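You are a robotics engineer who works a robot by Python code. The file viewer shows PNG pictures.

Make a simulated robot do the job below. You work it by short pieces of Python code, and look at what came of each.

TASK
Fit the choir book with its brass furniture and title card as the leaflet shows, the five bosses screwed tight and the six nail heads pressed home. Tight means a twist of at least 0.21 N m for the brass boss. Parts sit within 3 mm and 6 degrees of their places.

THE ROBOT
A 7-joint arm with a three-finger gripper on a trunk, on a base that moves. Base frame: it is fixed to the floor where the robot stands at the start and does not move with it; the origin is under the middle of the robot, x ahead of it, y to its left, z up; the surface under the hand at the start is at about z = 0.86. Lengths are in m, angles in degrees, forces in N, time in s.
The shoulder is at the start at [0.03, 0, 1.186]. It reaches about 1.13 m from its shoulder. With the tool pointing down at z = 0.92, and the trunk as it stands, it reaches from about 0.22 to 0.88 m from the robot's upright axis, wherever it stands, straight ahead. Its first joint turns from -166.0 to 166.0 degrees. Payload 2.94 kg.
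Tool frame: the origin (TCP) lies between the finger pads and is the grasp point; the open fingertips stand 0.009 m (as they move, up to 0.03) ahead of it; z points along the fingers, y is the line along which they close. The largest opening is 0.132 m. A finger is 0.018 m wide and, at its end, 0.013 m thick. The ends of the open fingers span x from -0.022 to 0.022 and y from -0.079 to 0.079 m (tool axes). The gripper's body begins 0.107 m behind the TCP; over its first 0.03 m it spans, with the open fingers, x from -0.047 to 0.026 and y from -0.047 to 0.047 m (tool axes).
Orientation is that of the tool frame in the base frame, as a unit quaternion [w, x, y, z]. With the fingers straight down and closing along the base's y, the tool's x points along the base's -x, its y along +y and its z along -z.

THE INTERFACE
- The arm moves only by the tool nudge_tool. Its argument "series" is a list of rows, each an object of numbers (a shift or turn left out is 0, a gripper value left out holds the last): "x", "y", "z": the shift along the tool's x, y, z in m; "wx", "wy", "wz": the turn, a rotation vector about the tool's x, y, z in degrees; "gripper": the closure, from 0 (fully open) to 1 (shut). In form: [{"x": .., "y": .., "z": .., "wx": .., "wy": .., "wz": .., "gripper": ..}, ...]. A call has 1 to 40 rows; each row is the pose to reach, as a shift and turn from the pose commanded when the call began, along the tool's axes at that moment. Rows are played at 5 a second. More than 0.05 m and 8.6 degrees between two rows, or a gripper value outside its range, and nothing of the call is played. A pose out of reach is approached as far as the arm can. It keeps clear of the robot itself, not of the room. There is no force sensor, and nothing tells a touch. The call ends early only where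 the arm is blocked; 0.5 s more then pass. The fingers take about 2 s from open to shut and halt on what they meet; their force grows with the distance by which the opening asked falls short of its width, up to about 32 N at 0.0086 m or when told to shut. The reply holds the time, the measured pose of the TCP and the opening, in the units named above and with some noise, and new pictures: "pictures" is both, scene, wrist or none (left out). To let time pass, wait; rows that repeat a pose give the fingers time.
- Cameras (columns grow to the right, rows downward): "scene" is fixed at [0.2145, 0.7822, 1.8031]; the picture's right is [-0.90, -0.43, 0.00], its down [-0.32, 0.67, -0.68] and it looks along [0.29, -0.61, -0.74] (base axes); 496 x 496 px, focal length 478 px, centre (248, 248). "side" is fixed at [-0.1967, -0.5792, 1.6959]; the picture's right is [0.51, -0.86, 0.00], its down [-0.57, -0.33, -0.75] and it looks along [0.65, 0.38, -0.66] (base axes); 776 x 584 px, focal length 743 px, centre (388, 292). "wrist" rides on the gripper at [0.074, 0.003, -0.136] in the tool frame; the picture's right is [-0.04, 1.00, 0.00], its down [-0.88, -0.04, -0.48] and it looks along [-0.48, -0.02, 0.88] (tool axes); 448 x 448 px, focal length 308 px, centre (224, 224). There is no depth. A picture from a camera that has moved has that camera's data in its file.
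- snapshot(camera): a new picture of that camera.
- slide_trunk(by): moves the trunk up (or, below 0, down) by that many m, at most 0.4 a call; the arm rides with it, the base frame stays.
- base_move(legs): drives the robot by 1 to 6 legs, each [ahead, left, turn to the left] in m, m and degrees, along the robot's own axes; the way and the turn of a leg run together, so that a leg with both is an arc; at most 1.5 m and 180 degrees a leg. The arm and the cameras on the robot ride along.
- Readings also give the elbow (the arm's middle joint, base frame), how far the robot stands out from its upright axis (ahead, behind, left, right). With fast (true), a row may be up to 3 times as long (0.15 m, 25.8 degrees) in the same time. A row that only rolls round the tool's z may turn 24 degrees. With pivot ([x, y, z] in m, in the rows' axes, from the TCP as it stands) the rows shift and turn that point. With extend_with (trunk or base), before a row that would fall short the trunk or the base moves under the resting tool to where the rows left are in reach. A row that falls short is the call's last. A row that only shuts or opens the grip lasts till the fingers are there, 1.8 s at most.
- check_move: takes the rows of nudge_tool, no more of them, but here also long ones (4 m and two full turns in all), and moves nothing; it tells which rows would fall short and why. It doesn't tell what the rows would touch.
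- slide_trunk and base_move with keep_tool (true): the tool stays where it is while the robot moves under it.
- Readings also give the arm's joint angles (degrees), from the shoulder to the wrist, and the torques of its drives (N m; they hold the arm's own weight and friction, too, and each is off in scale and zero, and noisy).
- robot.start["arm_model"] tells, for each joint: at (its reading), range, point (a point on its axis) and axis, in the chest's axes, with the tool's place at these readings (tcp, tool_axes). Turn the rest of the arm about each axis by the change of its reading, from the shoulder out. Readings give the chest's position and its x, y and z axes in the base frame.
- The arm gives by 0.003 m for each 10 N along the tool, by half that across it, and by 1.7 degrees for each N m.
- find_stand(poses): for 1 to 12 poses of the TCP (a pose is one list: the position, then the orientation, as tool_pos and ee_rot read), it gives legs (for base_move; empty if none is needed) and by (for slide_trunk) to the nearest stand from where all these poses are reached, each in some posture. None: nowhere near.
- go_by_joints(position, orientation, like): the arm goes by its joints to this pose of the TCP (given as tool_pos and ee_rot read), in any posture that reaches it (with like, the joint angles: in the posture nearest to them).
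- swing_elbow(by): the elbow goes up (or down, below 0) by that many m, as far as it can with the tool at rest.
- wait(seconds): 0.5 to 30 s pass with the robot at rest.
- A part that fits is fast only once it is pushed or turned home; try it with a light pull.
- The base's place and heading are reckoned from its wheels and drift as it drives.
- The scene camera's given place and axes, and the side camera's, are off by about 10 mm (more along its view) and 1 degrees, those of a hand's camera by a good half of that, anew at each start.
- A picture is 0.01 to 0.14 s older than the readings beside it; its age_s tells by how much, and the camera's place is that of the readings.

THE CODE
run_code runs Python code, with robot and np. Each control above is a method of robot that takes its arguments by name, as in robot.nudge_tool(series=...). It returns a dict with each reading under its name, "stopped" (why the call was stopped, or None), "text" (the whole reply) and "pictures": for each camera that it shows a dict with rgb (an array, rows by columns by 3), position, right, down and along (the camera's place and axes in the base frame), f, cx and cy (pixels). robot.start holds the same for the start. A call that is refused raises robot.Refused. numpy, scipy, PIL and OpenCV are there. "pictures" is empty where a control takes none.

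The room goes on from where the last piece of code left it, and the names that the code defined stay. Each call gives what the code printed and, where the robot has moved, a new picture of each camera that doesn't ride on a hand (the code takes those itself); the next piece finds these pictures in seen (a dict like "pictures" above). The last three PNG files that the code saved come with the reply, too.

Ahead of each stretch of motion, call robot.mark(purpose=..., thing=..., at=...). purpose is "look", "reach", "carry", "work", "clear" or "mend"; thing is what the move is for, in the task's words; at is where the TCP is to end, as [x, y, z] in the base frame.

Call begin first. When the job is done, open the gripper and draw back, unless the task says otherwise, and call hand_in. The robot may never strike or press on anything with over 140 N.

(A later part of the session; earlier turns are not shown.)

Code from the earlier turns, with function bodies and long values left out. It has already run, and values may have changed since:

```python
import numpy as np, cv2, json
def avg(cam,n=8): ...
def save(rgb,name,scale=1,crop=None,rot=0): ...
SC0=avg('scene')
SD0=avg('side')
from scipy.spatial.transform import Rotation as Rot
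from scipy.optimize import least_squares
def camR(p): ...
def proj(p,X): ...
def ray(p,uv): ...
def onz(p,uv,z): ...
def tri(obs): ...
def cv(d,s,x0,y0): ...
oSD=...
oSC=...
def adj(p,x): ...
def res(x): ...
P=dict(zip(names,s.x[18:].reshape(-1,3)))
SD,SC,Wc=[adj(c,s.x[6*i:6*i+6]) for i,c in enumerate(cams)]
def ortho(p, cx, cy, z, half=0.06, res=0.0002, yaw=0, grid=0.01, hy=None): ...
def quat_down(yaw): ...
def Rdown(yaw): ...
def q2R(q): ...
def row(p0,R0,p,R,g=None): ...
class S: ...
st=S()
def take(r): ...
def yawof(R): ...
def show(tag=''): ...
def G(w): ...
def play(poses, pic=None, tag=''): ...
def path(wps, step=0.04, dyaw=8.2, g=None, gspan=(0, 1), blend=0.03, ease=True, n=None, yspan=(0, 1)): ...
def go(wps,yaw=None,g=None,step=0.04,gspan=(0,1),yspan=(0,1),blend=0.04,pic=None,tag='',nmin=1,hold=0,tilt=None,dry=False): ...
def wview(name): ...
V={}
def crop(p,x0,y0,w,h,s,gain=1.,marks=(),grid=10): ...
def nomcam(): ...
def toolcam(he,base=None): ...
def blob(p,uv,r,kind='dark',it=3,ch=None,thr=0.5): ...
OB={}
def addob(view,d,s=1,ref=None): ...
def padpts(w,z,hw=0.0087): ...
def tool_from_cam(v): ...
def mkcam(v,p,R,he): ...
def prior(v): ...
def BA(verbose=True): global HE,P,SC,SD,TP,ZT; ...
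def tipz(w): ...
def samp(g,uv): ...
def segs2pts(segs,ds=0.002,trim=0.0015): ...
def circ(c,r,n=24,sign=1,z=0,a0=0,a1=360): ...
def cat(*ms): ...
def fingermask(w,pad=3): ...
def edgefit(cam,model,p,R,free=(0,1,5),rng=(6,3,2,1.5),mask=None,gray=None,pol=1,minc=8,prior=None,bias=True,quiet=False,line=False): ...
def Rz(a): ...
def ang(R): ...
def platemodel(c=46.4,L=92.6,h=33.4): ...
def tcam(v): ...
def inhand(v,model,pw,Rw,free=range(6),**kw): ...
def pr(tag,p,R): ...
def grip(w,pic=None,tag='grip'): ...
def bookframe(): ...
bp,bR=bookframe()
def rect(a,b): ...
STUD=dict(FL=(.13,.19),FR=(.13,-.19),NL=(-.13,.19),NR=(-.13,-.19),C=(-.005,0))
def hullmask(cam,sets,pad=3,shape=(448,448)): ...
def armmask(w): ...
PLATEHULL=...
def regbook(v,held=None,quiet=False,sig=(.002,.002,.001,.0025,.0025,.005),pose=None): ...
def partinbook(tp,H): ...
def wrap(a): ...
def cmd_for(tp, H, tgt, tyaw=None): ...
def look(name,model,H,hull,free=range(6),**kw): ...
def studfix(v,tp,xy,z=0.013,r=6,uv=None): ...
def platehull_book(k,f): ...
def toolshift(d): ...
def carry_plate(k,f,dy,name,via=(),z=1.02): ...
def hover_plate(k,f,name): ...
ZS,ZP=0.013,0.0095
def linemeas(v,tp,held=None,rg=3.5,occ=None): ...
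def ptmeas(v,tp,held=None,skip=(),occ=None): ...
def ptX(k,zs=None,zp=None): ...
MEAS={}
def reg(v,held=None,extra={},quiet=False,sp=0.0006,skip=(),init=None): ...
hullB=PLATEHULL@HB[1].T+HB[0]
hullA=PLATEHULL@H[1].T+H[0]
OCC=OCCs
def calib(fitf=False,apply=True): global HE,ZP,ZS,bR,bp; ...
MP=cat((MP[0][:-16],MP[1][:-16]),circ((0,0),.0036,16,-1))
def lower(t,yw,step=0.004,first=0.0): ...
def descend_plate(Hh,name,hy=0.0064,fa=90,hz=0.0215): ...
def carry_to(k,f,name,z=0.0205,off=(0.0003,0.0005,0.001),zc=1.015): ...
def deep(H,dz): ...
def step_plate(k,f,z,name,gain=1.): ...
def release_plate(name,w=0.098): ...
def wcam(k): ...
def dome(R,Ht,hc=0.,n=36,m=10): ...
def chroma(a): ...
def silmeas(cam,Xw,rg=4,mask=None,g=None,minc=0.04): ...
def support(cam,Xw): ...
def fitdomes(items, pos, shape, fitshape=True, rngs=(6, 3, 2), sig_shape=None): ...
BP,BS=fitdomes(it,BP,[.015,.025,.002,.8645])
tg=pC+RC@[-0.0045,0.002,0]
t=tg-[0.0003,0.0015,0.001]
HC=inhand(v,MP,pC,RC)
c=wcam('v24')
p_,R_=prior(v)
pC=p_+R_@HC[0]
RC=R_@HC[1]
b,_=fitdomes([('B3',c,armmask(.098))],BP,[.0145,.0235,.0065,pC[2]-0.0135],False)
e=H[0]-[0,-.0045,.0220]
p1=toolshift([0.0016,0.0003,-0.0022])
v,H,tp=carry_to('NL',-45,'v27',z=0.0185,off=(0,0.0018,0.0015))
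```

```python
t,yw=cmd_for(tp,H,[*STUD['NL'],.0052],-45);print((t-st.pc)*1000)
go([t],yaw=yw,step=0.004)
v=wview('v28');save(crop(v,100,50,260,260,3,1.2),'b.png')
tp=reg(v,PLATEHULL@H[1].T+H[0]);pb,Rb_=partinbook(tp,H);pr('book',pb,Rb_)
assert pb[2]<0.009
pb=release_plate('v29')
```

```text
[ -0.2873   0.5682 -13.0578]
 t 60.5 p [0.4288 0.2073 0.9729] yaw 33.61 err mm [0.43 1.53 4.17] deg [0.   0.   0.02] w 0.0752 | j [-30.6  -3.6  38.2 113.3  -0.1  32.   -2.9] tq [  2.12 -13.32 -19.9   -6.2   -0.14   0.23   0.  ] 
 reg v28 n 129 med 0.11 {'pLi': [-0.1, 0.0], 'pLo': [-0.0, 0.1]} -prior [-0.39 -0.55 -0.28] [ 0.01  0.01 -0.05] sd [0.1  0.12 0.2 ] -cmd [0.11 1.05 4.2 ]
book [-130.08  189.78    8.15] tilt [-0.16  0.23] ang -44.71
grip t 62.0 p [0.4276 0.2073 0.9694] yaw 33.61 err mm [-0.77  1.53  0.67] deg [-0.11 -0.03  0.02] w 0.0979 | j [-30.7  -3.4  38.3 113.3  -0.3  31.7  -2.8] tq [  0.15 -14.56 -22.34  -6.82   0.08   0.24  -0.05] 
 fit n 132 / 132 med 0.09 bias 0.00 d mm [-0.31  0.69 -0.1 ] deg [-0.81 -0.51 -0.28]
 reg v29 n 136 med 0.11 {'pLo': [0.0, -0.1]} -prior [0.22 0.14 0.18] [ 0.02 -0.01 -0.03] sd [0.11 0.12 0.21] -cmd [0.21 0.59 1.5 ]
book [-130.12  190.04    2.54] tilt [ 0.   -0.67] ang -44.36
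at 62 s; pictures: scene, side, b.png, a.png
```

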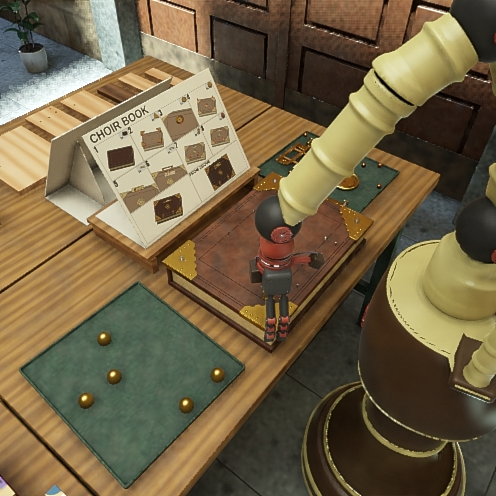

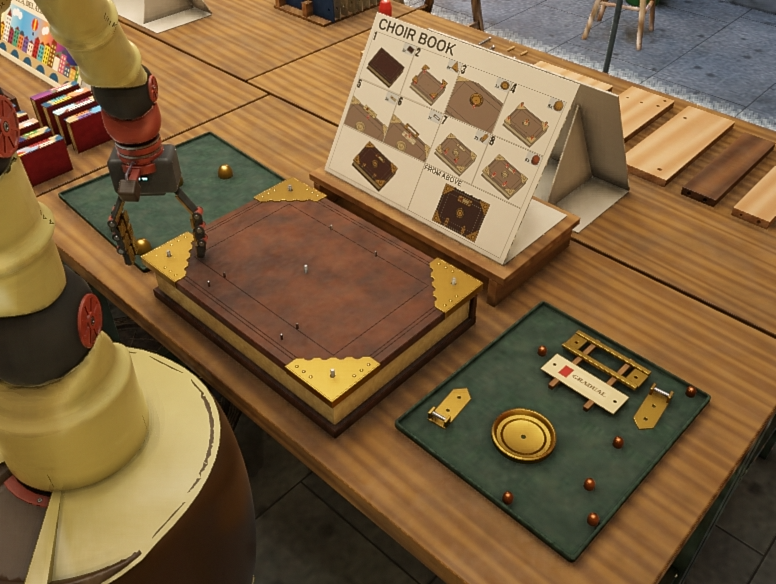

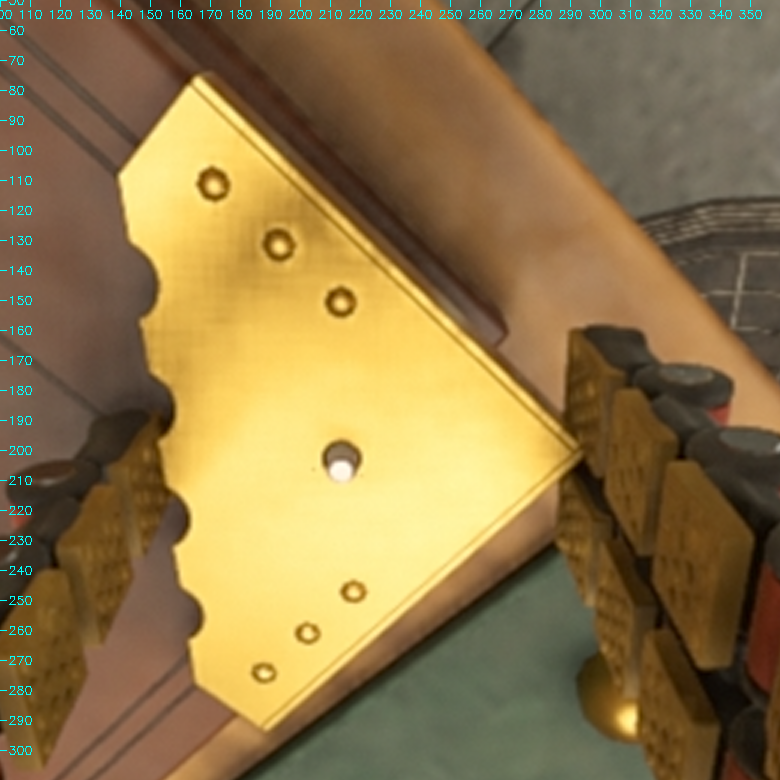

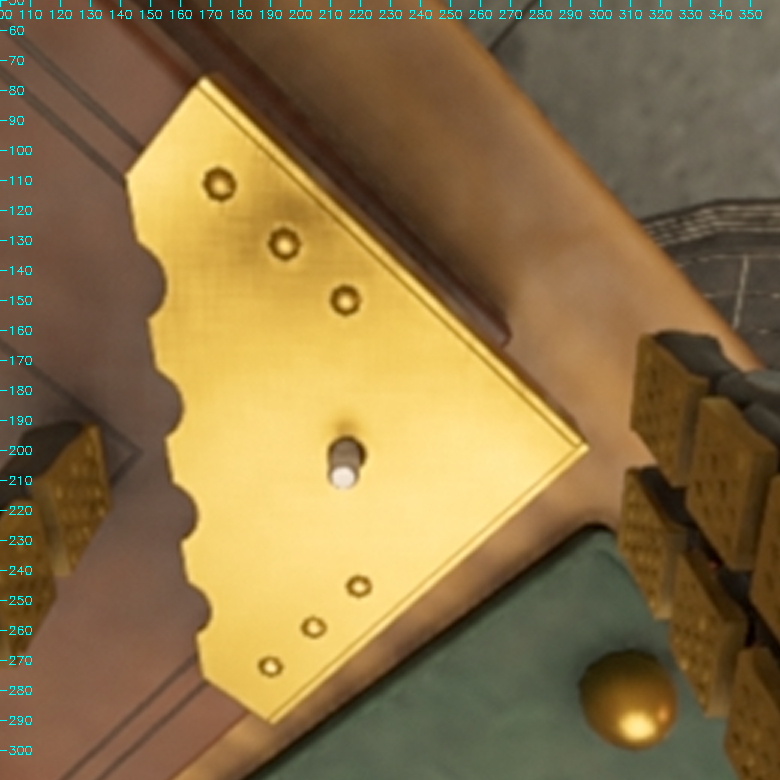

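```python
OCC.append(platehull_book('NL',-45))
calib(False,True);print(HE[0],bp,ang(bR),ZS,ZP)
def tipc(w): return tipz(w)+0.0028
print({k:P[k] for k in('dish','cardL','cardR','frL','frR','k1a','k1b','k2a','k2b')})
robot.mark(purpose='reach',thing='centre plate',at=[0.450,-0.416,0.892])
go([st.pc+[0,0,0.055],[0.45,-0.30,1.025],[0.450,-0.416,0.99],[0.450,-0.416,0.965]],yaw=-12.2,g=G(0.110),step=0.048,blend=0.04,yspan=(0.08,0.9),gspan=(.1,.3))
v=wview('v30');save(v['rgb'],'b.png',2.5)
```

```text
calib cost 89.6 dHE [ 0.2   0.07 -0.24] [ 0.04 -0.    0.06] sd [0.25 0.23 0.31] [0.06 0.07 0.05] dbook [ 0.02 -0.32  0.22] [-0.02  0.01 -0.05] dZ [-0.03 -0.1 ] df 0.00
 view dev [[0.1, -0.2, -0.2], [-0.6, -0.0, -0.0], [-0.0, 0.6, -0.1], [0.3, -1.0, 0.2], [0.1, -0.2, -0.2], [0.5, -0.5, 0.9], [-0.3, 0.1, -0.3], [-0.2, -0.1, -0.4], [0.3, 1.1, 0.1], [-0.5, 1.1, 0.2], [-0.4, -0.1, 0.1], [-0.2, -0.3, 0.1], [-0.4, 0.3, 0.2], [0.8, -0.2, -0.2], [-0.1, -0.6, -0.4], [0.5, 0.1, 0.1]]
[ 0.0719  0.0041 -0.1353] [ 0.518  -0.0102  0.9431] -12.253727605771122 0.013015732374858502 0.009564082698322098
{'dish': array([ 0.4495, -0.4165,  0.865 ]), 'cardL': array([ 0.5936, -0.4052,  0.8733]), 'cardR': array([ 0.5693, -0.5063,  0.8732]), 'frL': array([ 0.6552, -0.4177,  0.8735]), 'frR': array([ 0.6309, -0.5188,  0.8734]), 'k1a': array([ 0.4679, -0.3076,  0.8649]), 'k1b': array([ 0.4381, -0.3046,  0.8646]), 'k2a': array([ 0.5673, -0.5532,  0.8654]), 'k2b': array([ 0.5971, -0.5567,  0.8654])}
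 t 66.3 p [ 0.4484 -0.4137  0.965 ] yaw -12.29 err mm [-1.6  2.3  0. ] deg [ 0.1  -0.13 -0.09] w 0.1095 | j [ 48.5  15.   32.5  91.8   0.3  40.7 -36.6] tq [  0.95 -21.68 -25.78  -8.03   0.01   0.15  -0.01]
at 66 s; pictures: scene, side, b.png
```

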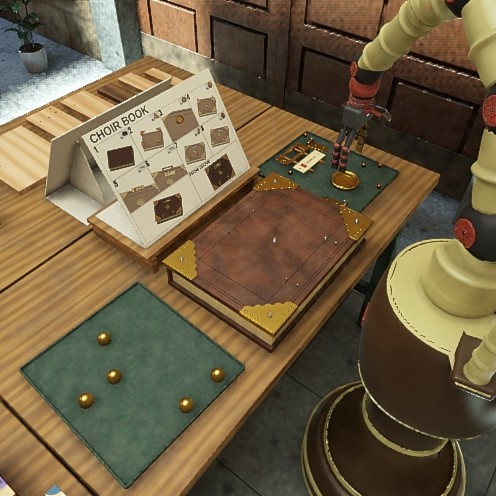

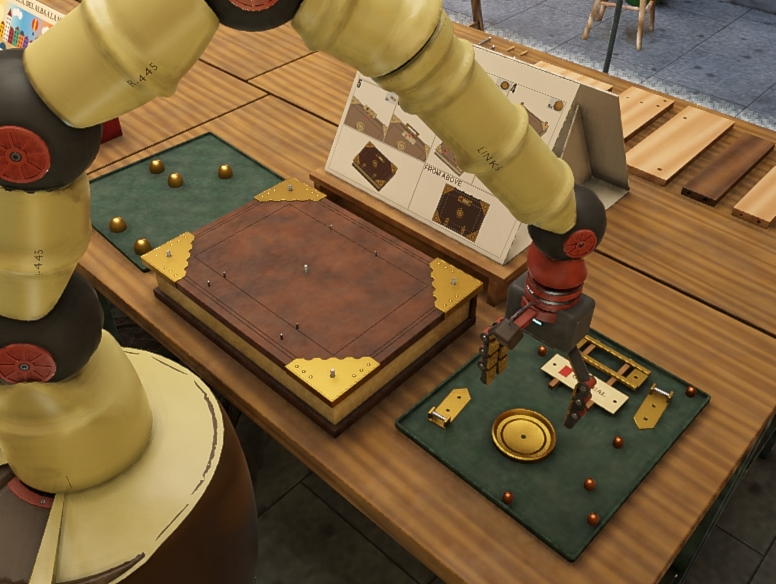

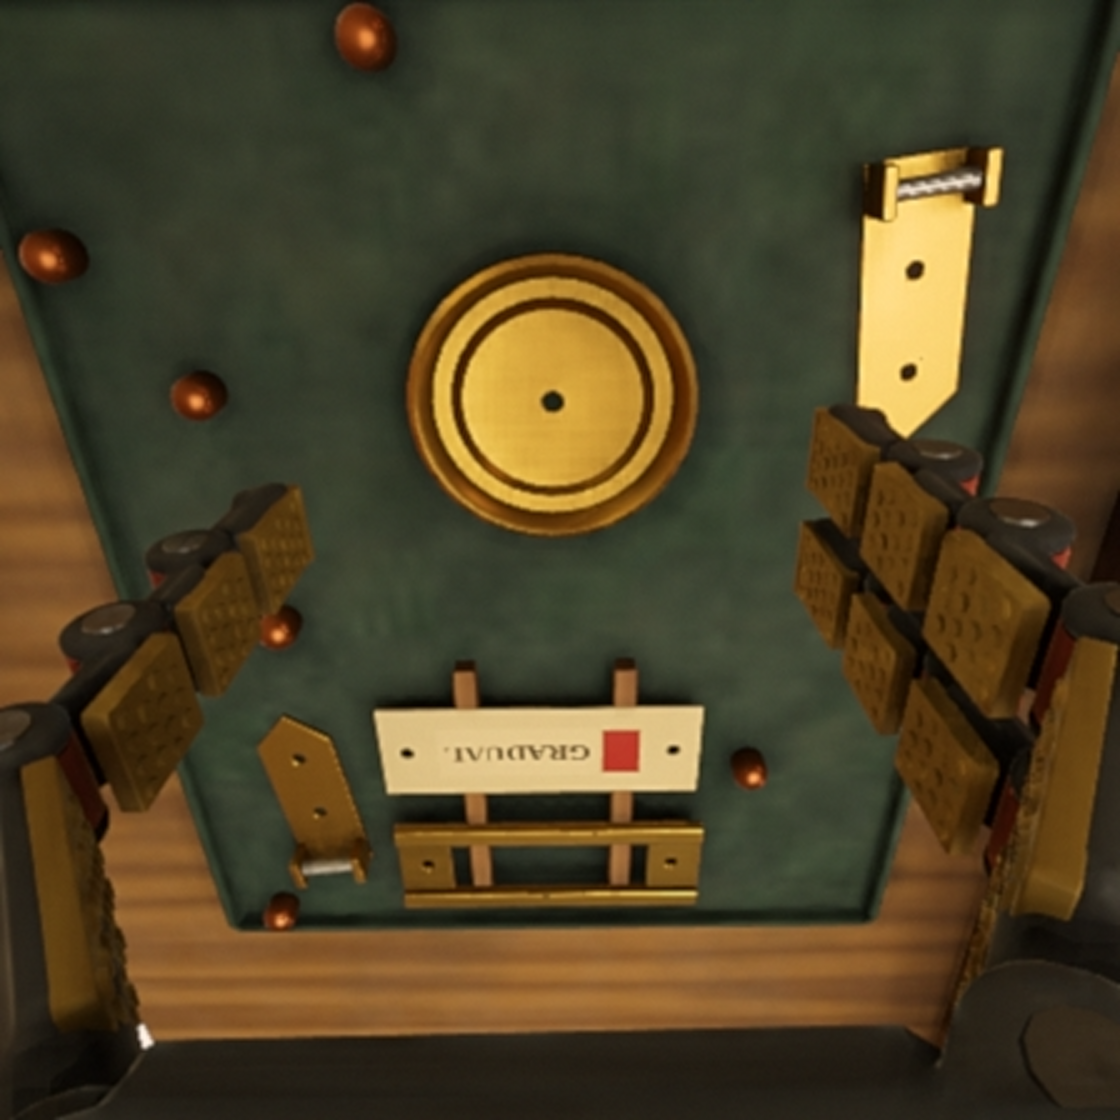

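```python
addob('v30',dict(dish=(553,401),k1a=(908,372),k1b=(914,270),cardL=(673,750),cardR=(407,753),frL=(670,862),frR=(428,864),k2a=(299,759),k2b=(319,812)),2.5,4)
addob('v13',dict(dish=(347,862),k1a=(469,746),k1b=(416,719),cardL=(582,950)),2.5,3)
for vk,ks in dict(v11=['hA'],v12=['hA'],v17=['hC','hD'],v18=['hD'],v24=['hC'],v25=['hC'],v5=['hD']).items():
    c=wcam(vk);addob(vk,{k:proj(c,P[k]) for k in ks},1,8 if vk not in('v17','v5') else 6)
def known(k):
    if k[0] in 'sp': return bp+bR@ptX(k)
    if k[0]=='i': return bp+bR@[.102*(1 if k[1]=='F' else -1),.162*(1 if k[2]=='L' else -1),0]
def LBA():
    global SD,SC,P,TP
    vs=list(OB);allo=[oSD,oSC]+[OB[k] for k in vs]
    allo=[{k:u for k,u in o.items() if k[0] not in 'bnBt' and k not in('cA','cB','cC','cD')} for o in allo]
    nm=sorted(k for k in set().union(*allo) if known(k) is None and sum(k in o for o in allo)>=2)
    pri=[];sg=[]
    for k in vs:
        if k in MEAS: pri.append(REG[k]);sg.append((0.00025,np.radians(.05)))
        else: pri.append(prior(V[k]));sg.append((0.0006 if k!='W0' else .002,np.radians(.1)))
    def un(x):
        tp=[(pri[i][0]+x[12+6*i:15+6*i],Rot.from_rotvec(x[15+6*i:18+6*i]).as_matrix()@pri[i][1]) for i in range(len(vs))]
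        return tp,[adj(SD,x[:6]),adj(SC,x[6:12])]+[mkcam(V[k],*t,HE) for k,t in zip(vs,tp)],dict(zip(nm,x[12+6*len(vs):].reshape(-1,3)))
    kn={k:known(k) for o in allo for k in o if known(k) is not None}
    def res(x):
        tp,cs,X=un(x);X.update(kn);r=[]
        for c,o in zip(cs,allo):
            ks=[k for k in o if k in X];r.append((proj(c,np.array([X[k] for k in ks]))-np.array([o[k] for k in ks])).ravel()/0.3)
        for i,s_ in enumerate(sg): r+=[x[12+6*i:15+6*i]/s_[0],x[15+6*i:18+6*i]/s_[1]]
        return np.concatenate(r)
    so=least_squares(res,np.r_[np.zeros(12+6*len(vs)),np.ravel([P[k] for k in nm])],loss='soft_l1',x_scale=1e-3)
    tp,cs,X=un(so.x);SD,SC=cs[:2];P.update(X);TP.update(zip(vs,tp));print('cost',so.cost,len(so.fun))
    for k in nm: print(k,X[k],{v:np.round(proj(c,X[k])-o[k],1).tolist() for v,c,o in zip(['SD','SC']+vs,cs,allo) if k in o and np.abs(proj(c,X[k])-o[k]).max()>.4})
    print({k:np.round((t[0]-p[0])*1000,1).tolist() for k,t,p in zip(vs,tp,pri)})
REG={}
oc=OCC;OCC=oc[:11]
for k in('v1','v2'): REG[k]=reg(V[k],quiet=True)
REG['v7']=reg(V['v7'],hullB,quiet=True);OCC=oc[:12];REG['v13']=reg(V['v13'],hullA,quiet=True);OCC=oc
LBA()
c30=mkcam(V['v30'],*TP['v30'],HE)
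save(ortho(c30,*P['dish'][:2],P['dish'][2],0.06,0.00015),'a.png')
save(np.hstack([crop(SD0,485,400,80,70,9,1.6),crop(V['v13'],100,315,80,70,9,1.6)]),'b.png')
```

```text
cost 35.4674788158725 330
cardL [ 0.5926 -0.4048  0.8734] {}
cardR [ 0.5682 -0.5057  0.8735] {}
dish [ 0.4485 -0.4156  0.8661] {'SC': [-0.4, 0.2]}
frL [ 0.6543 -0.4172  0.8734] {}
frR [ 0.6299 -0.5183  0.8731] {}
hA [0.7244 0.277  0.8775] {}
hB [0.615  0.3411 0.8777] {}
hC [0.7651 0.4702 0.8771] {}
hD [0.5885 0.5308 0.8771] {'SD': [0.1, 0.6]}
k1a [ 0.4672 -0.3071  0.8655] {}
k1b [ 0.4373 -0.3041  0.8655] {}
k2a [ 0.5664 -0.5526  0.8655] {}
k2b [ 0.5962 -0.556   0.8656] {}
{'W0': [-0.3, -1.3, 0.5], 'v1': [0.0, -0.1, -0.0], 'v2': [-0.0, -0.0, 0.1], 'v3': [-0.2, -0.1, -0.2], 'v4': [0.1, 0.0, 0.0], 'v7': [0.0, -0.1, 0.0], 'v30': [-0.3, -0.7, 0.6], 'v13': [0.0, -0.1, 0.1], 'v11': [0.2, -0.1, 0.1], 'v12': [-0.1, -0.2, 0.0], 'v17': [0.3, 0.6, 0.2], 'v18': [0.2, -0.7, 0.2], 'v24': [0.2, -0.1, 0.1], 'v25': [-0.2, 0.6, -0.0], 'v5': [0.1, 0.3, 0.4]}
at 66 s; pictures: a.png, b.png
```

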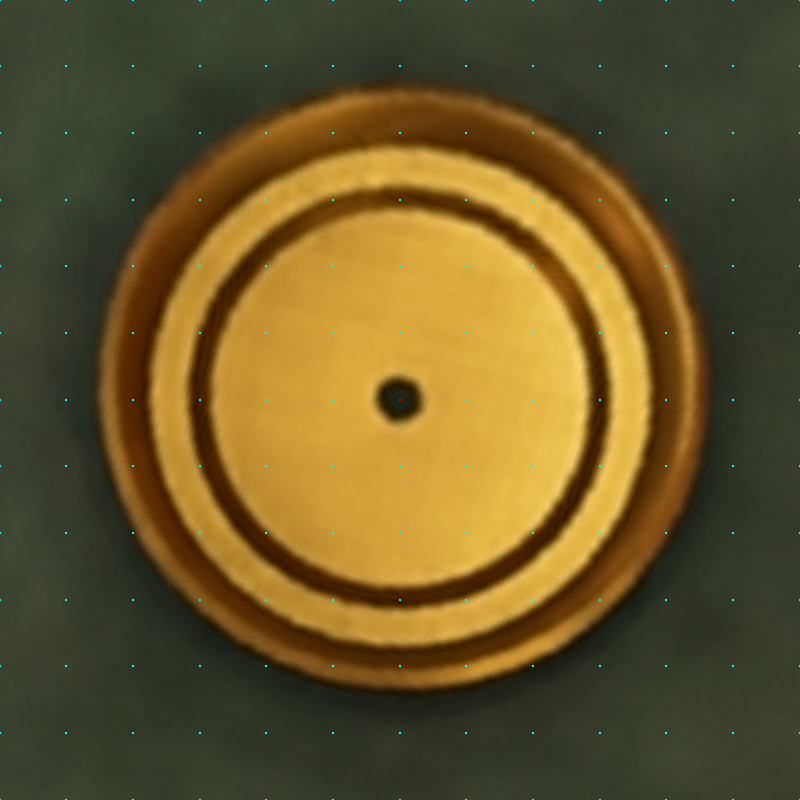

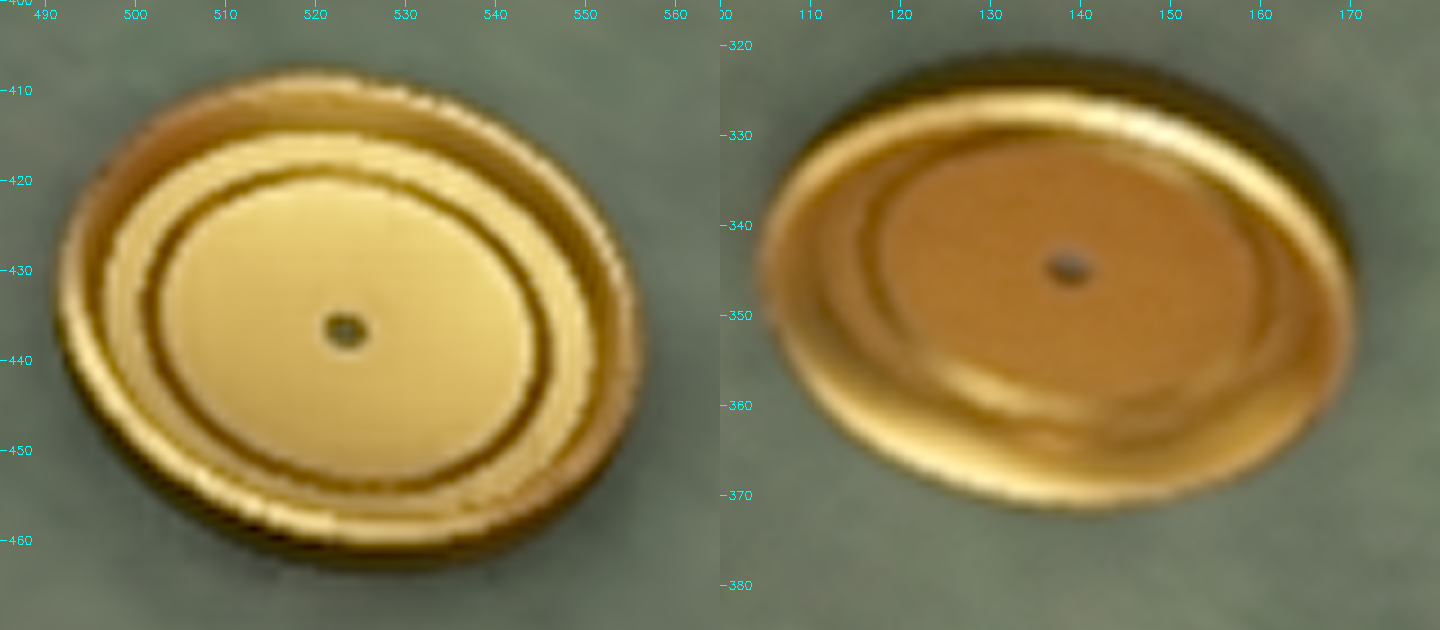

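```python
tp=TP['v30'];tg=np.r_[P['dish'][:2],0.8935]
go([st.pc+(tg-tp[0])],g=G(0.104),step=0.025)
v=wview('v31');p_,R_=prior(v);tc=tcam(v)
def ontool(uv,z): return onz(toolcam(HE),uv,z)
u=blob(v,proj(tc,[0,0,.0274]),9);hd=ontool(u,p_[2]-0.8661);print('hole in tool',hd*1000,'tcp z',p_[2])
assert np.abs(hd[:2]).max()<0.003 and abs(hd[2]-0.0274)<0.0016
grip(0.081)
v=wview('v32');p2,_=prior(v);u=blob(v,proj(tc,[0,0,.0274]),9);hd=ontool(u,(p_[2]+p2[2])/2-0.8661);print('hole in tool',hd*1000,p2[2],u)
save(crop(v,100,60,260,260,4,1.3),'a.png')
```

```text
t 67.5 p [ 0.449  -0.4154  0.8916] yaw -12.17 err mm [-0.48  1.6  -0.69] deg [0.13 0.1  0.03] w 0.1044 | j [ 48.4  20.8  35.8  89.8   0.1  33.4 -36.3] tq [  0.96 -22.12 -25.83  -7.36   0.07   0.12  -0.11] 
hole in tool [ 0.3673 -0.5214 26.1012] tcp z 0.8922011904162844
grip t 68.9 p [ 0.4492 -0.4159  0.8919] yaw -12.17 err mm [-0.28  1.1  -0.39] deg [0.25 0.2  0.03] w 0.0873 | j [ 48.4  20.9  35.7  89.7   0.   33.6 -36.2] tq [  0.7  -22.67 -25.99  -7.55   0.1   -0.03  -0.17] 
hole in tool [ 0.234   0.0454 25.9121] 0.8918230682951641 [222.1061 199.566 ]
at 69 s; pictures: scene, side, a.png
```

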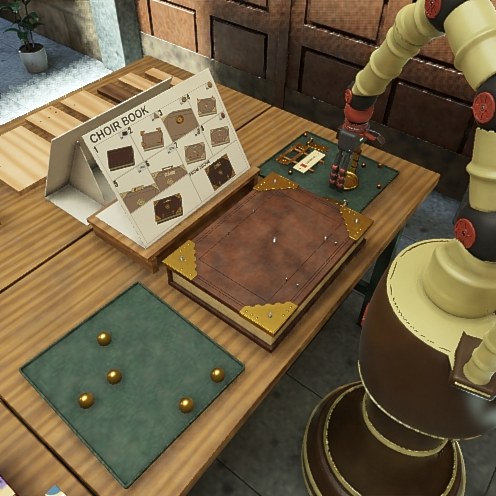

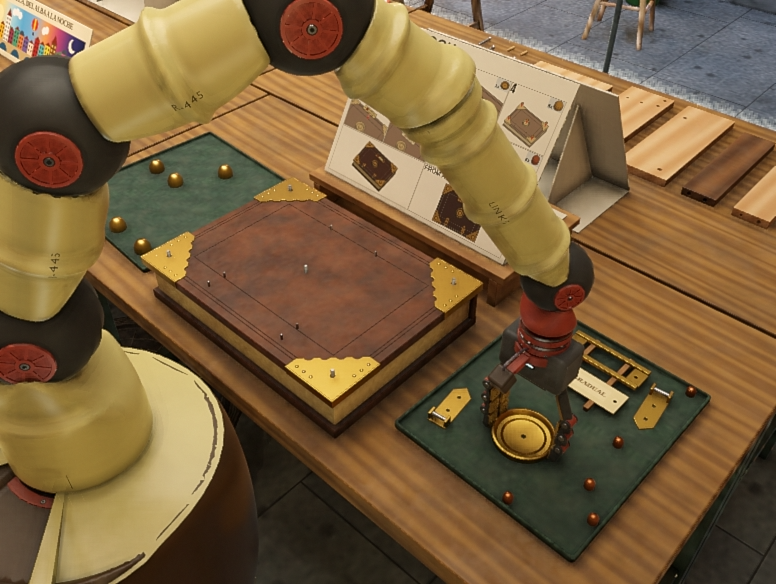

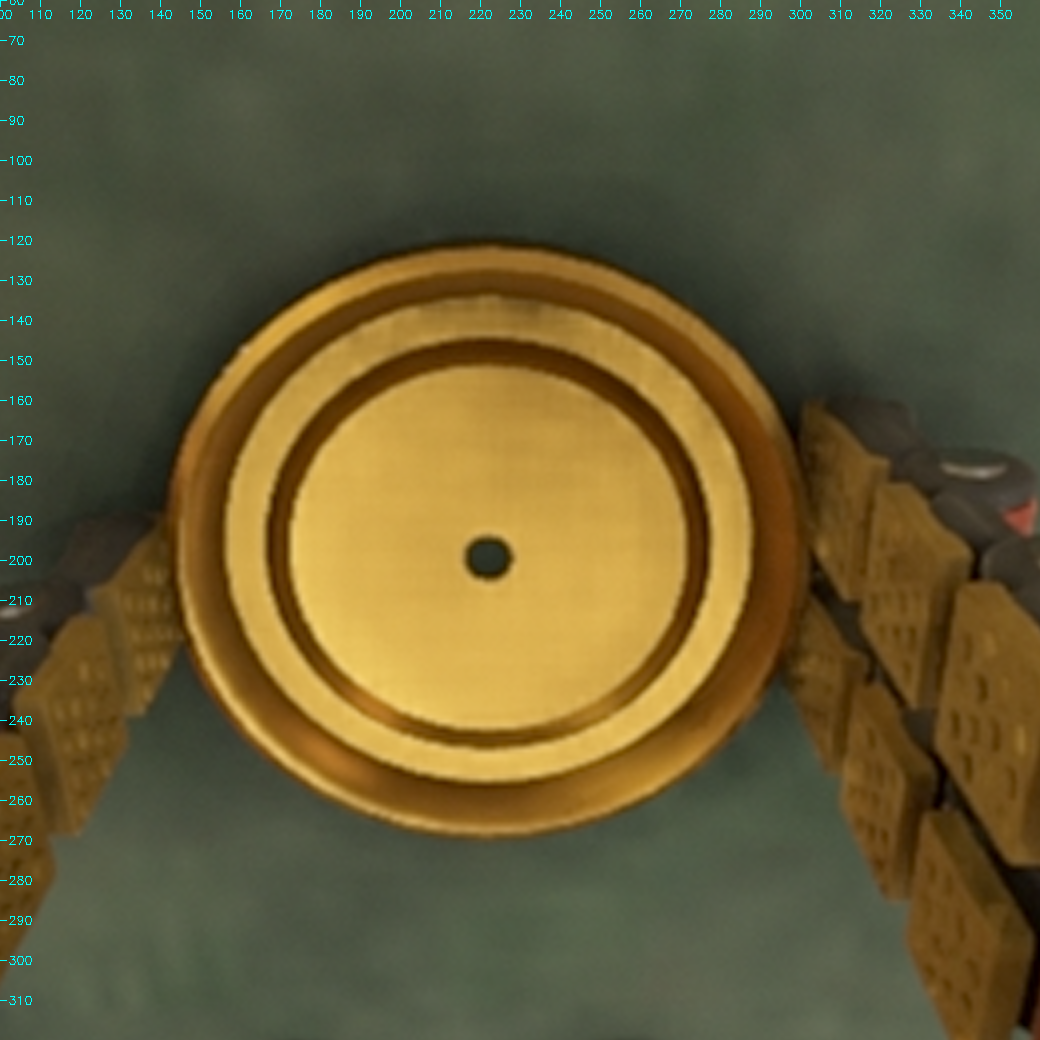

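```python
FL_=np.diag([1.,-1,-1])
H=(hd,FL_);DH=np.array([[.046*np.cos(a),.046*np.sin(a),z] for a in np.linspace(0,6.28,20) for z in(-.0026,.009)])
robot.mark(purpose='carry',thing='centre plate',at=(bp+bR@[*STUD['C'],0.029]).tolist())
t,_=cmd_for((st.pc+[0.0003,0.0005,0.001],st.Rc),H,[*STUD['C'],0.0185])
go([np.r_[st.pc[:2],1.025],np.r_[t[:2],1.015],t],step=0.042,blend=0.035)
def holelook(name,xy,ztop,hull,r=9):
    v=wview(name);tp2=reg(v,hull@H[1].T+H[0]);pr('in book',*partinbook(tp2,H))
    u=proj(toolcam(HE),H[0]);c=mkcam(v,*tp2,HE);us=proj(c,bp+bR@[*xy,ztop]);print('hole px',u,'stud px pred',us)
    save(np.hstack([crop(v,0,0,448,448,1.5,1,st.dbg,grid=0),crop(v,int(u[0])-28,int(u[1])-28,56,56,12,1.3,[u,(*us,(255,0,0))])]),'b.png')
    return v,tp2
v,tp=holelook('v33',STUD['C'],.013,DH)
```

```text
t 73.0 p [ 0.5151 -0.0093  0.9869] yaw -12.17 err mm [2.06 0.45 0.37] deg [0.14 0.22 0.03] w 0.0873 | j [  1.4  -1.4  36.4 109.4   0.2  35.6  10.6] tq [  1.25 -15.43 -24.02  -8.04   0.06   0.2   -0.05] 
 reg v33 n 143 med 0.10 {} -prior [-0.7   0.11 -0.33] [-0.03  0.01  0.02] sd [0.31 0.42 0.38] -cmd [1.28 0.72 0.74]
in book [-4.2   0.42 18.24] tilt [ 0.18 -0.02] ang -179.94
hole px [222.1061 199.566 ] stud px pred [221.3825 194.6957]
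at 73 s; pictures: scene, side, b.png
```

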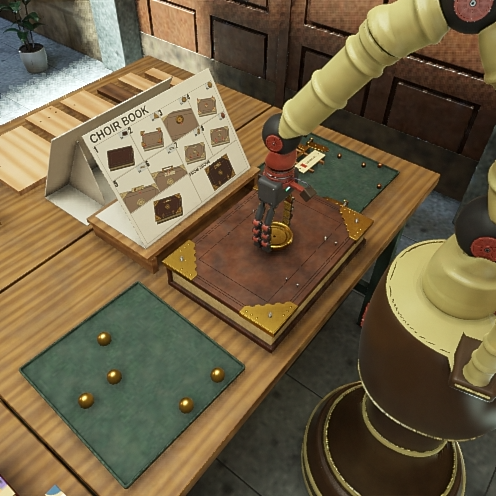

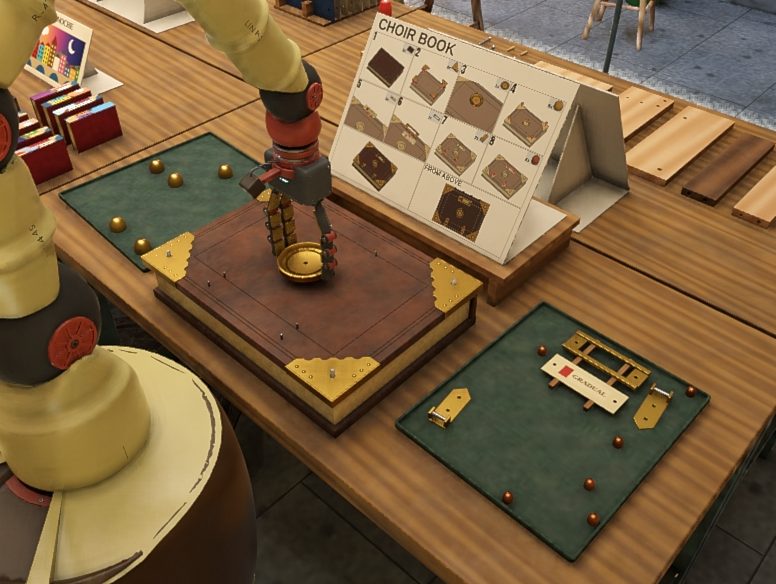

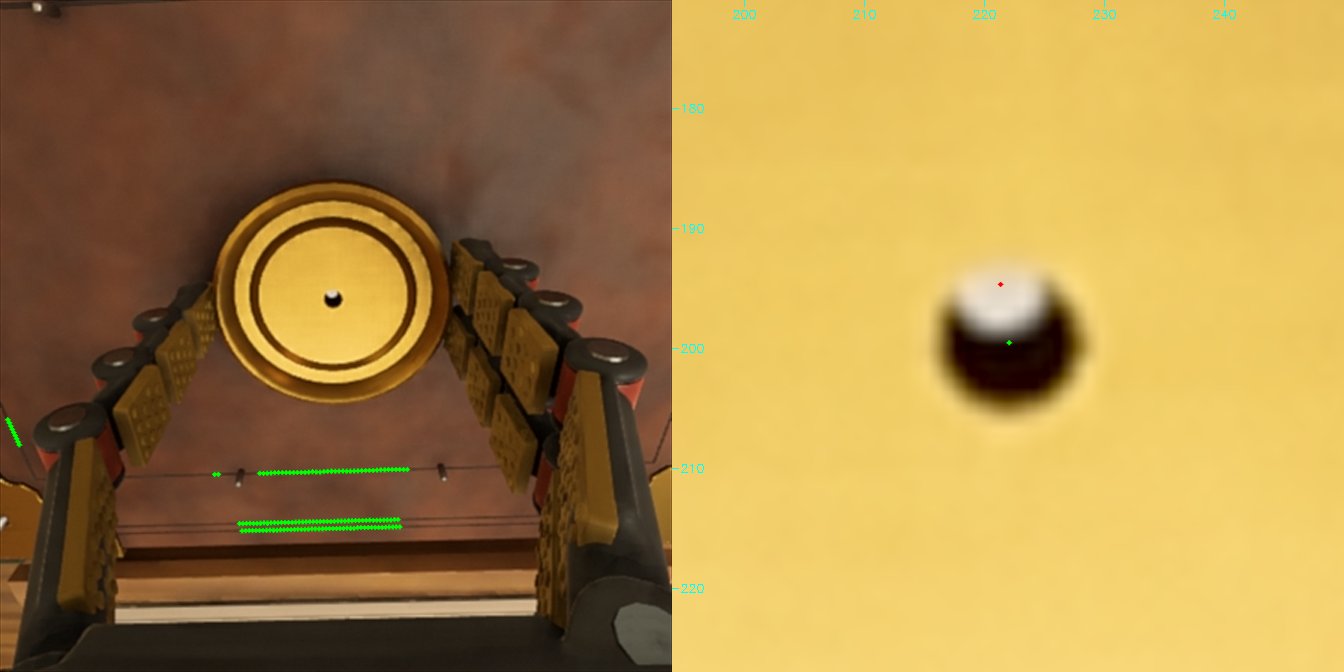

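```python
t,_=cmd_for(tp,H,[STUD['C'][0]+0.0001,0,.0023]);print((t-st.pc)*1000)
a=np.r_[t[:2],st.pc[2]-0.002];ps=[(a+(t-a)*i/4,st.Rc,None) for i in range(5)];play(ps)
v,tp=holelook('v34',STUD['C'],.013,DH)
assert partinbook(tp,H)[0][2]<0.0055
robot.mark(purpose='clear',thing='centre plate',at=st.p.tolist())
grip(0.102)
v=wview('v35');save(crop(v,100,60,260,260,3,1.3),'a.png')
```

```text
[ -0.7954  -0.2659 -15.9436]
 t 74.3 p [ 0.513  -0.009   0.9705] yaw -12.17 err mm [ 0.76  1.02 -0.09] deg [0.14 0.22 0.03] w 0.0873 | j [  1.3  -0.4  37.4 109.3   0.1  33.6  10.8] tq [  0.35 -16.37 -23.82  -7.49   0.04  -0.03  -0.14] 
 reg v34 n 118 med 0.09 {} -prior [-0.33  0.07 -0.18] [ 0.01 -0.01 -0.01] sd [0.39 0.59 0.39] -cmd [0.54 1.65 1.17]
in book [-5.8   0.77  2.73] tilt [ 0.14 -0.05] ang -179.90
hole px [222.1061 199.566 ] stud px pred [220.6516 208.6452]
grip t 76.1 p [ 0.5109 -0.0083  0.9727] yaw -12.17 err mm [-1.34  1.72  2.11] deg [0.02 0.23 0.03] w 0.1017 | j [  1.2   1.8  33.8 111.8   0.1  32.7  10.9] tq [  1.22 -15.91 -22.46  -6.93   0.03   0.05  -0.08]
at 76 s; pictures: scene, side, b.png, a.png
```

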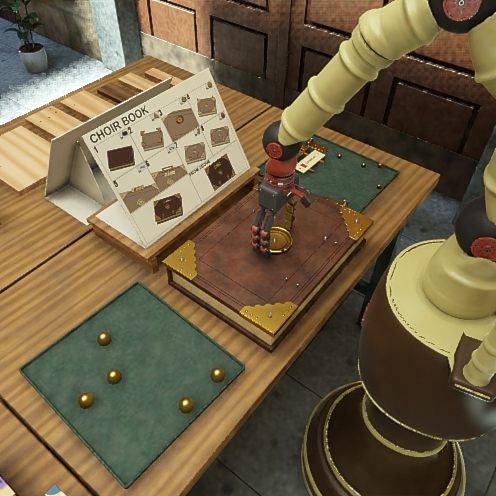

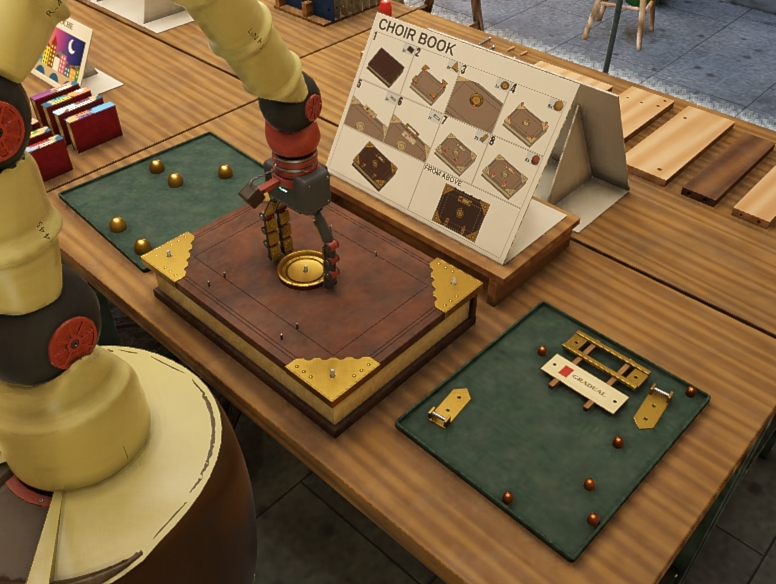

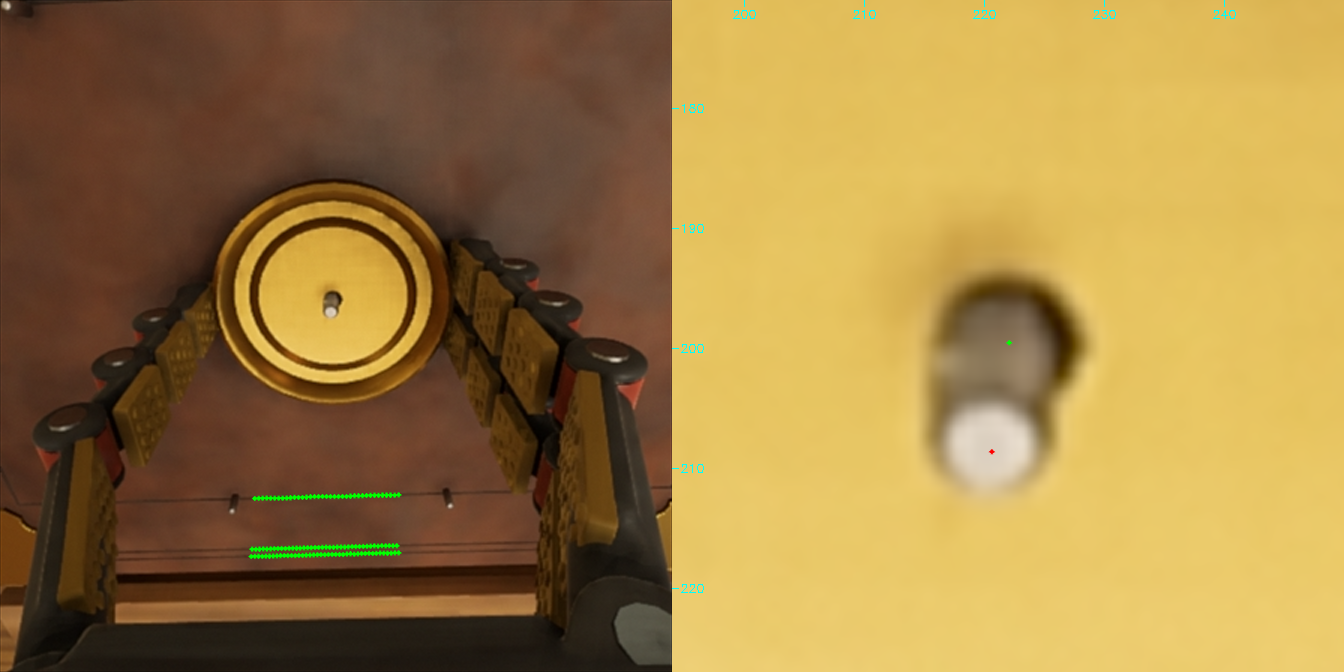

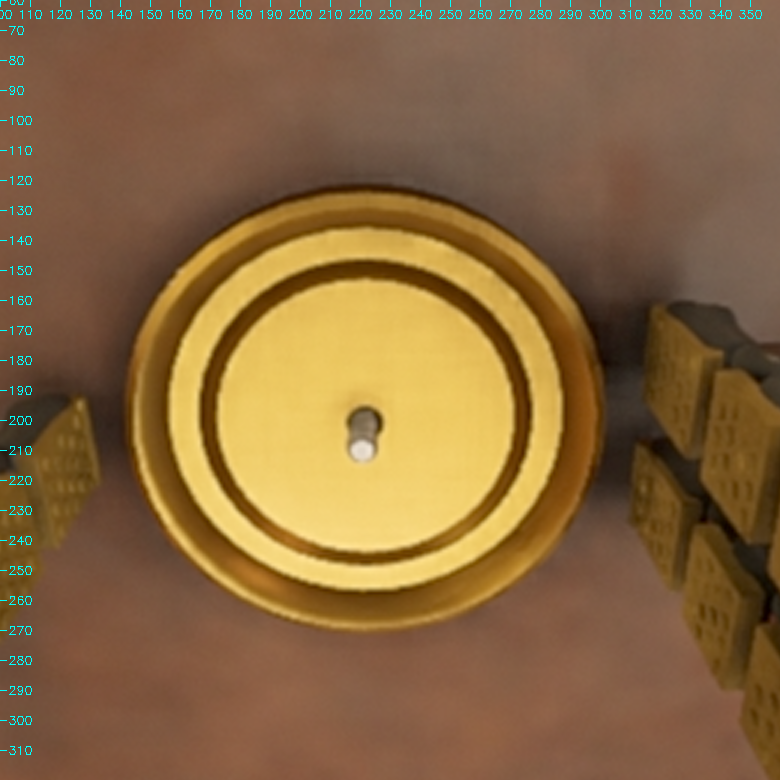

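```python
OCC.append(DH+[*STUD['C'],.0026])
def go(wps,yaw=None,g=None,step=0.04,gspan=(0,1),yspan=(0,1),blend=0.04,pic=None,tag='',nmin=1,hold=0,dry=False,dyaw=20):
    dense,s=path(wps,blend=blend);L=s[-1]
    y0=st.yaw;y1=y0 if yaw is None else yaw
    def mk(dyaw):
        n=max(nmin,int(np.ceil(L/step)),1)
        while True:
            w=np.ones(n)
            if n>=4: w[0]=.6;w[-1]=.5
            if n>=8: w[-2]=.8
            f=np.cumsum(w)/w.sum();fy=np.clip((f-yspan[0])/(yspan[1]-yspan[0]),0,1)
            if np.max(np.diff(np.r_[0,f]))*L<=step*1.001 and np.max(np.diff(np.r_[0,fy]))*abs(y1-y0)<=dyaw: break
            n+=1
        poses=[]
        for fi,fyi in zip(f,fy):
            p=np.array([np.interp(fi*L,s,dense[:,k]) for k in range(3)]) if L>1e-9 else dense[-1]
            gi=None if g is None else st.g+(g-st.g)*float(np.clip((fi-gspan[0])/(gspan[1]-gspan[0]),0,1))
            poses.append((p,y0+(y1-y0)*fyi,gi))
        return poses+[poses[-1]]*hold
    if dry: return robot.check_move(series=rowsz(mk(dyaw)))['text']
    try: return playz(mk(dyaw),pic,tag)
    except robot.Refused as e:
        print('refused:',e)
        if dyaw>8.3: return playz(mk(8.3),pic,tag)
        raise
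def rowsz(poses):
    rows=[]
    for p,y,g in poses:
        d=st.Rc.T@(np.asarray(p)-st.pc);r=dict(x=float(d[0]),y=float(d[1]),z=float(d[2]),wz=float(-(y-st.yaw)))
        if g is not None: r['gripper']=float(g)
        rows.append(r)
    return rows
def playz(poses,pic=None,tag=''):
    r=robot.nudge_tool(series=rowsz(poses),**({} if pic is None else dict(pictures=pic)))
    st.pc=np.array(poses[-1][0],float);st.yaw=poses[-1][1];st.Rc=Rdown(st.yaw)
    for _,_,g in poses:
        if g is not None: st.g=g
    take(r);st.log.append((st.pc.copy(),st.Rc.copy(),st.g,{k:v for k,v in r.items() if k!='pictures'}));show(tag)
    if r['stopped']: print(r['text'])
    return r
def armdir(p): return float(np.degrees(np.arctan2(p[1]+0.0006,p[0]-0.0785)))
def studw(k,z=0.): return bp+bR@[*STUD[k],z]
print([(round(armdir(l[0])+l[3]['joint angles'][0],2),round(wrap(armdir(l[0])-yawof(l[1])-l[3]['joint angles'][6]),2)) for l in st.log[::5]])
ZTRAY=0.8635;ZB=ZTRAY+0.001+tipc(0.028)
y0=armdir(studw('NL'))+163;t=np.r_[BP['B5'],ZB+0.04]
wp=[st.pc+[0,0,0.05],[0.492,0.30,1.02],t+[0,0,0.03],t]
print(y0,go(wp,yaw=y0,g=G(0.05),step=0.048,yspan=(0.1,0.92),gspan=(.15,.8),dry=True))
robot.mark(purpose='reach',thing='brass boss',at=[*BP['B5'],ZB])
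go(wp,yaw=y0,g=G(0.05),step=0.048,yspan=(0.1,0.92),gspan=(.15,.8))
v=wview('v36');save(v['rgb'],'b.png',2)
```

```text
[(-0.07, -0.27), (0.34, 0.59), (0.01, -0.2), (0.54, 0.94), (-0.06, 0.07), (0.01, 0.23), (0.1, 0.2)]
192.99571416179373 every row is in reach
refused: row 3 steps farther than a row can; nothing moved
 t 83.0 p [0.489  0.3427 0.9377] yaw -167.03 err mm [0.67 1.54 0.52] deg [ 0.    0.   -0.02] w 0.05 | j [ -40.    15.6   32.1   96.6   -0.2   35.4 -152.9] tq [  0.23 -21.34 -24.86  -7.32  -0.03   0.02   0.  ]
at 83 s; pictures: scene, side, b.png
```

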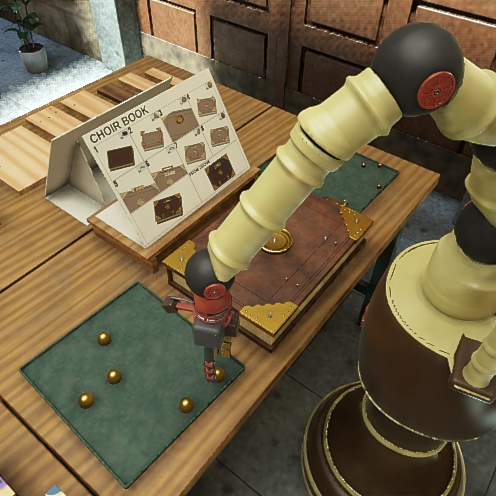

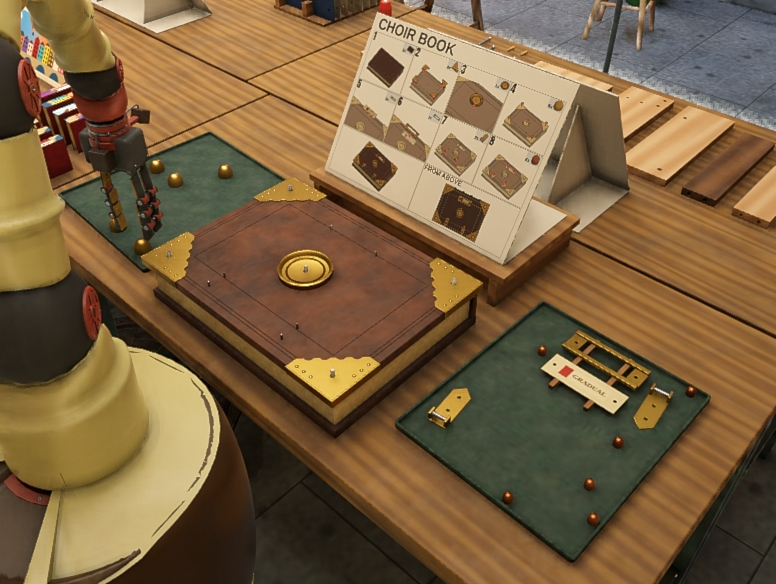

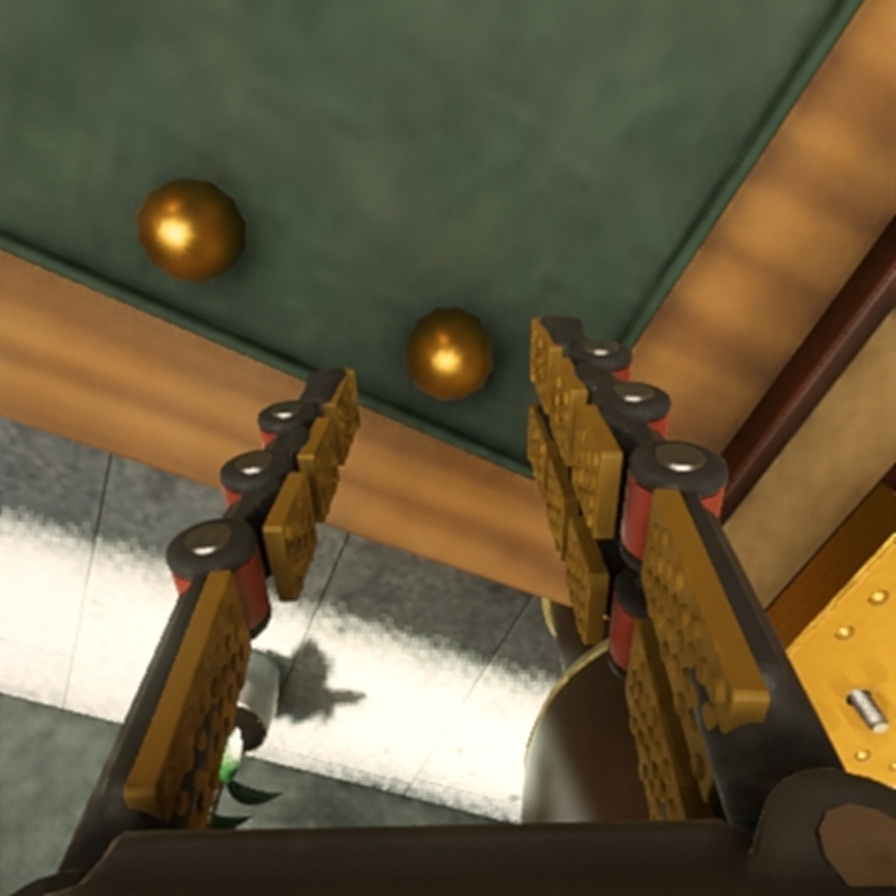

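```python
go.__defaults__=go.__defaults__[:-1]+(8.3,)
c=wcam('v36')
it2=[('B5',c,armmask(.05)),('B4',c,armmask(.05))]
b,sh=fitdomes(it2,BP,[.0145,.0235,.0065,ZTRAY],False);print(b,BP)
def foot(im,cx,cy,half,res,pos,yaw,w,col=(255,0,255),vyaw=0):
    R=Rdown(yaw);c_,s_=np.cos(np.radians(vyaw)),np.sin(np.radians(vyaw));im=np.ascontiguousarray(im)
    for xc,sg in ((0,-1),(.013,1),(-.013,1)):
        Q=np.array([[xc+a*.009,sg*(w/2+b_),0] for a,b_ in((-1,0),(1,0),(1,.013),(-1,.013))])@R.T+[pos[0]-cx,pos[1]-cy,0]
        A=c_*Q[:,0]+s_*Q[:,1];B=-s_*Q[:,0]+c_*Q[:,1]
        cv2.polylines(im,[np.stack([(half-B)/res,(half-A)/res],1).astype(np.int32)],True,col,1)
    return im
x,y=b['B5'];im=ortho(c,x,y,0.866,0.06,0.00015);im=foot(im,x,y,.06,.00015,(x,y),st.yaw,0.042);save(im,'a.png')
save(foot(ortho(dict(SC,rgb=SC0['rgb']),x,y,0.866,0.06,0.00015),x,y,.06,.00015,(x,y),st.yaw,0.042),'b.png')
```

```text
domes n 72 med 0.31 shape [0.0145 0.0235 0.0065 0.8635]
{'B4': array([0.5129, 0.428 ]), 'B5': array([0.4876, 0.3405])} {'B1': array([0.7584, 0.3747]), 'B2': array([0.682 , 0.4408]), 'B3': array([0.7011, 0.5099]), 'B4': array([0.5134, 0.4282]), 'B5': array([0.4883, 0.3412])}
at 83 s; pictures: a.png, b.png
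```

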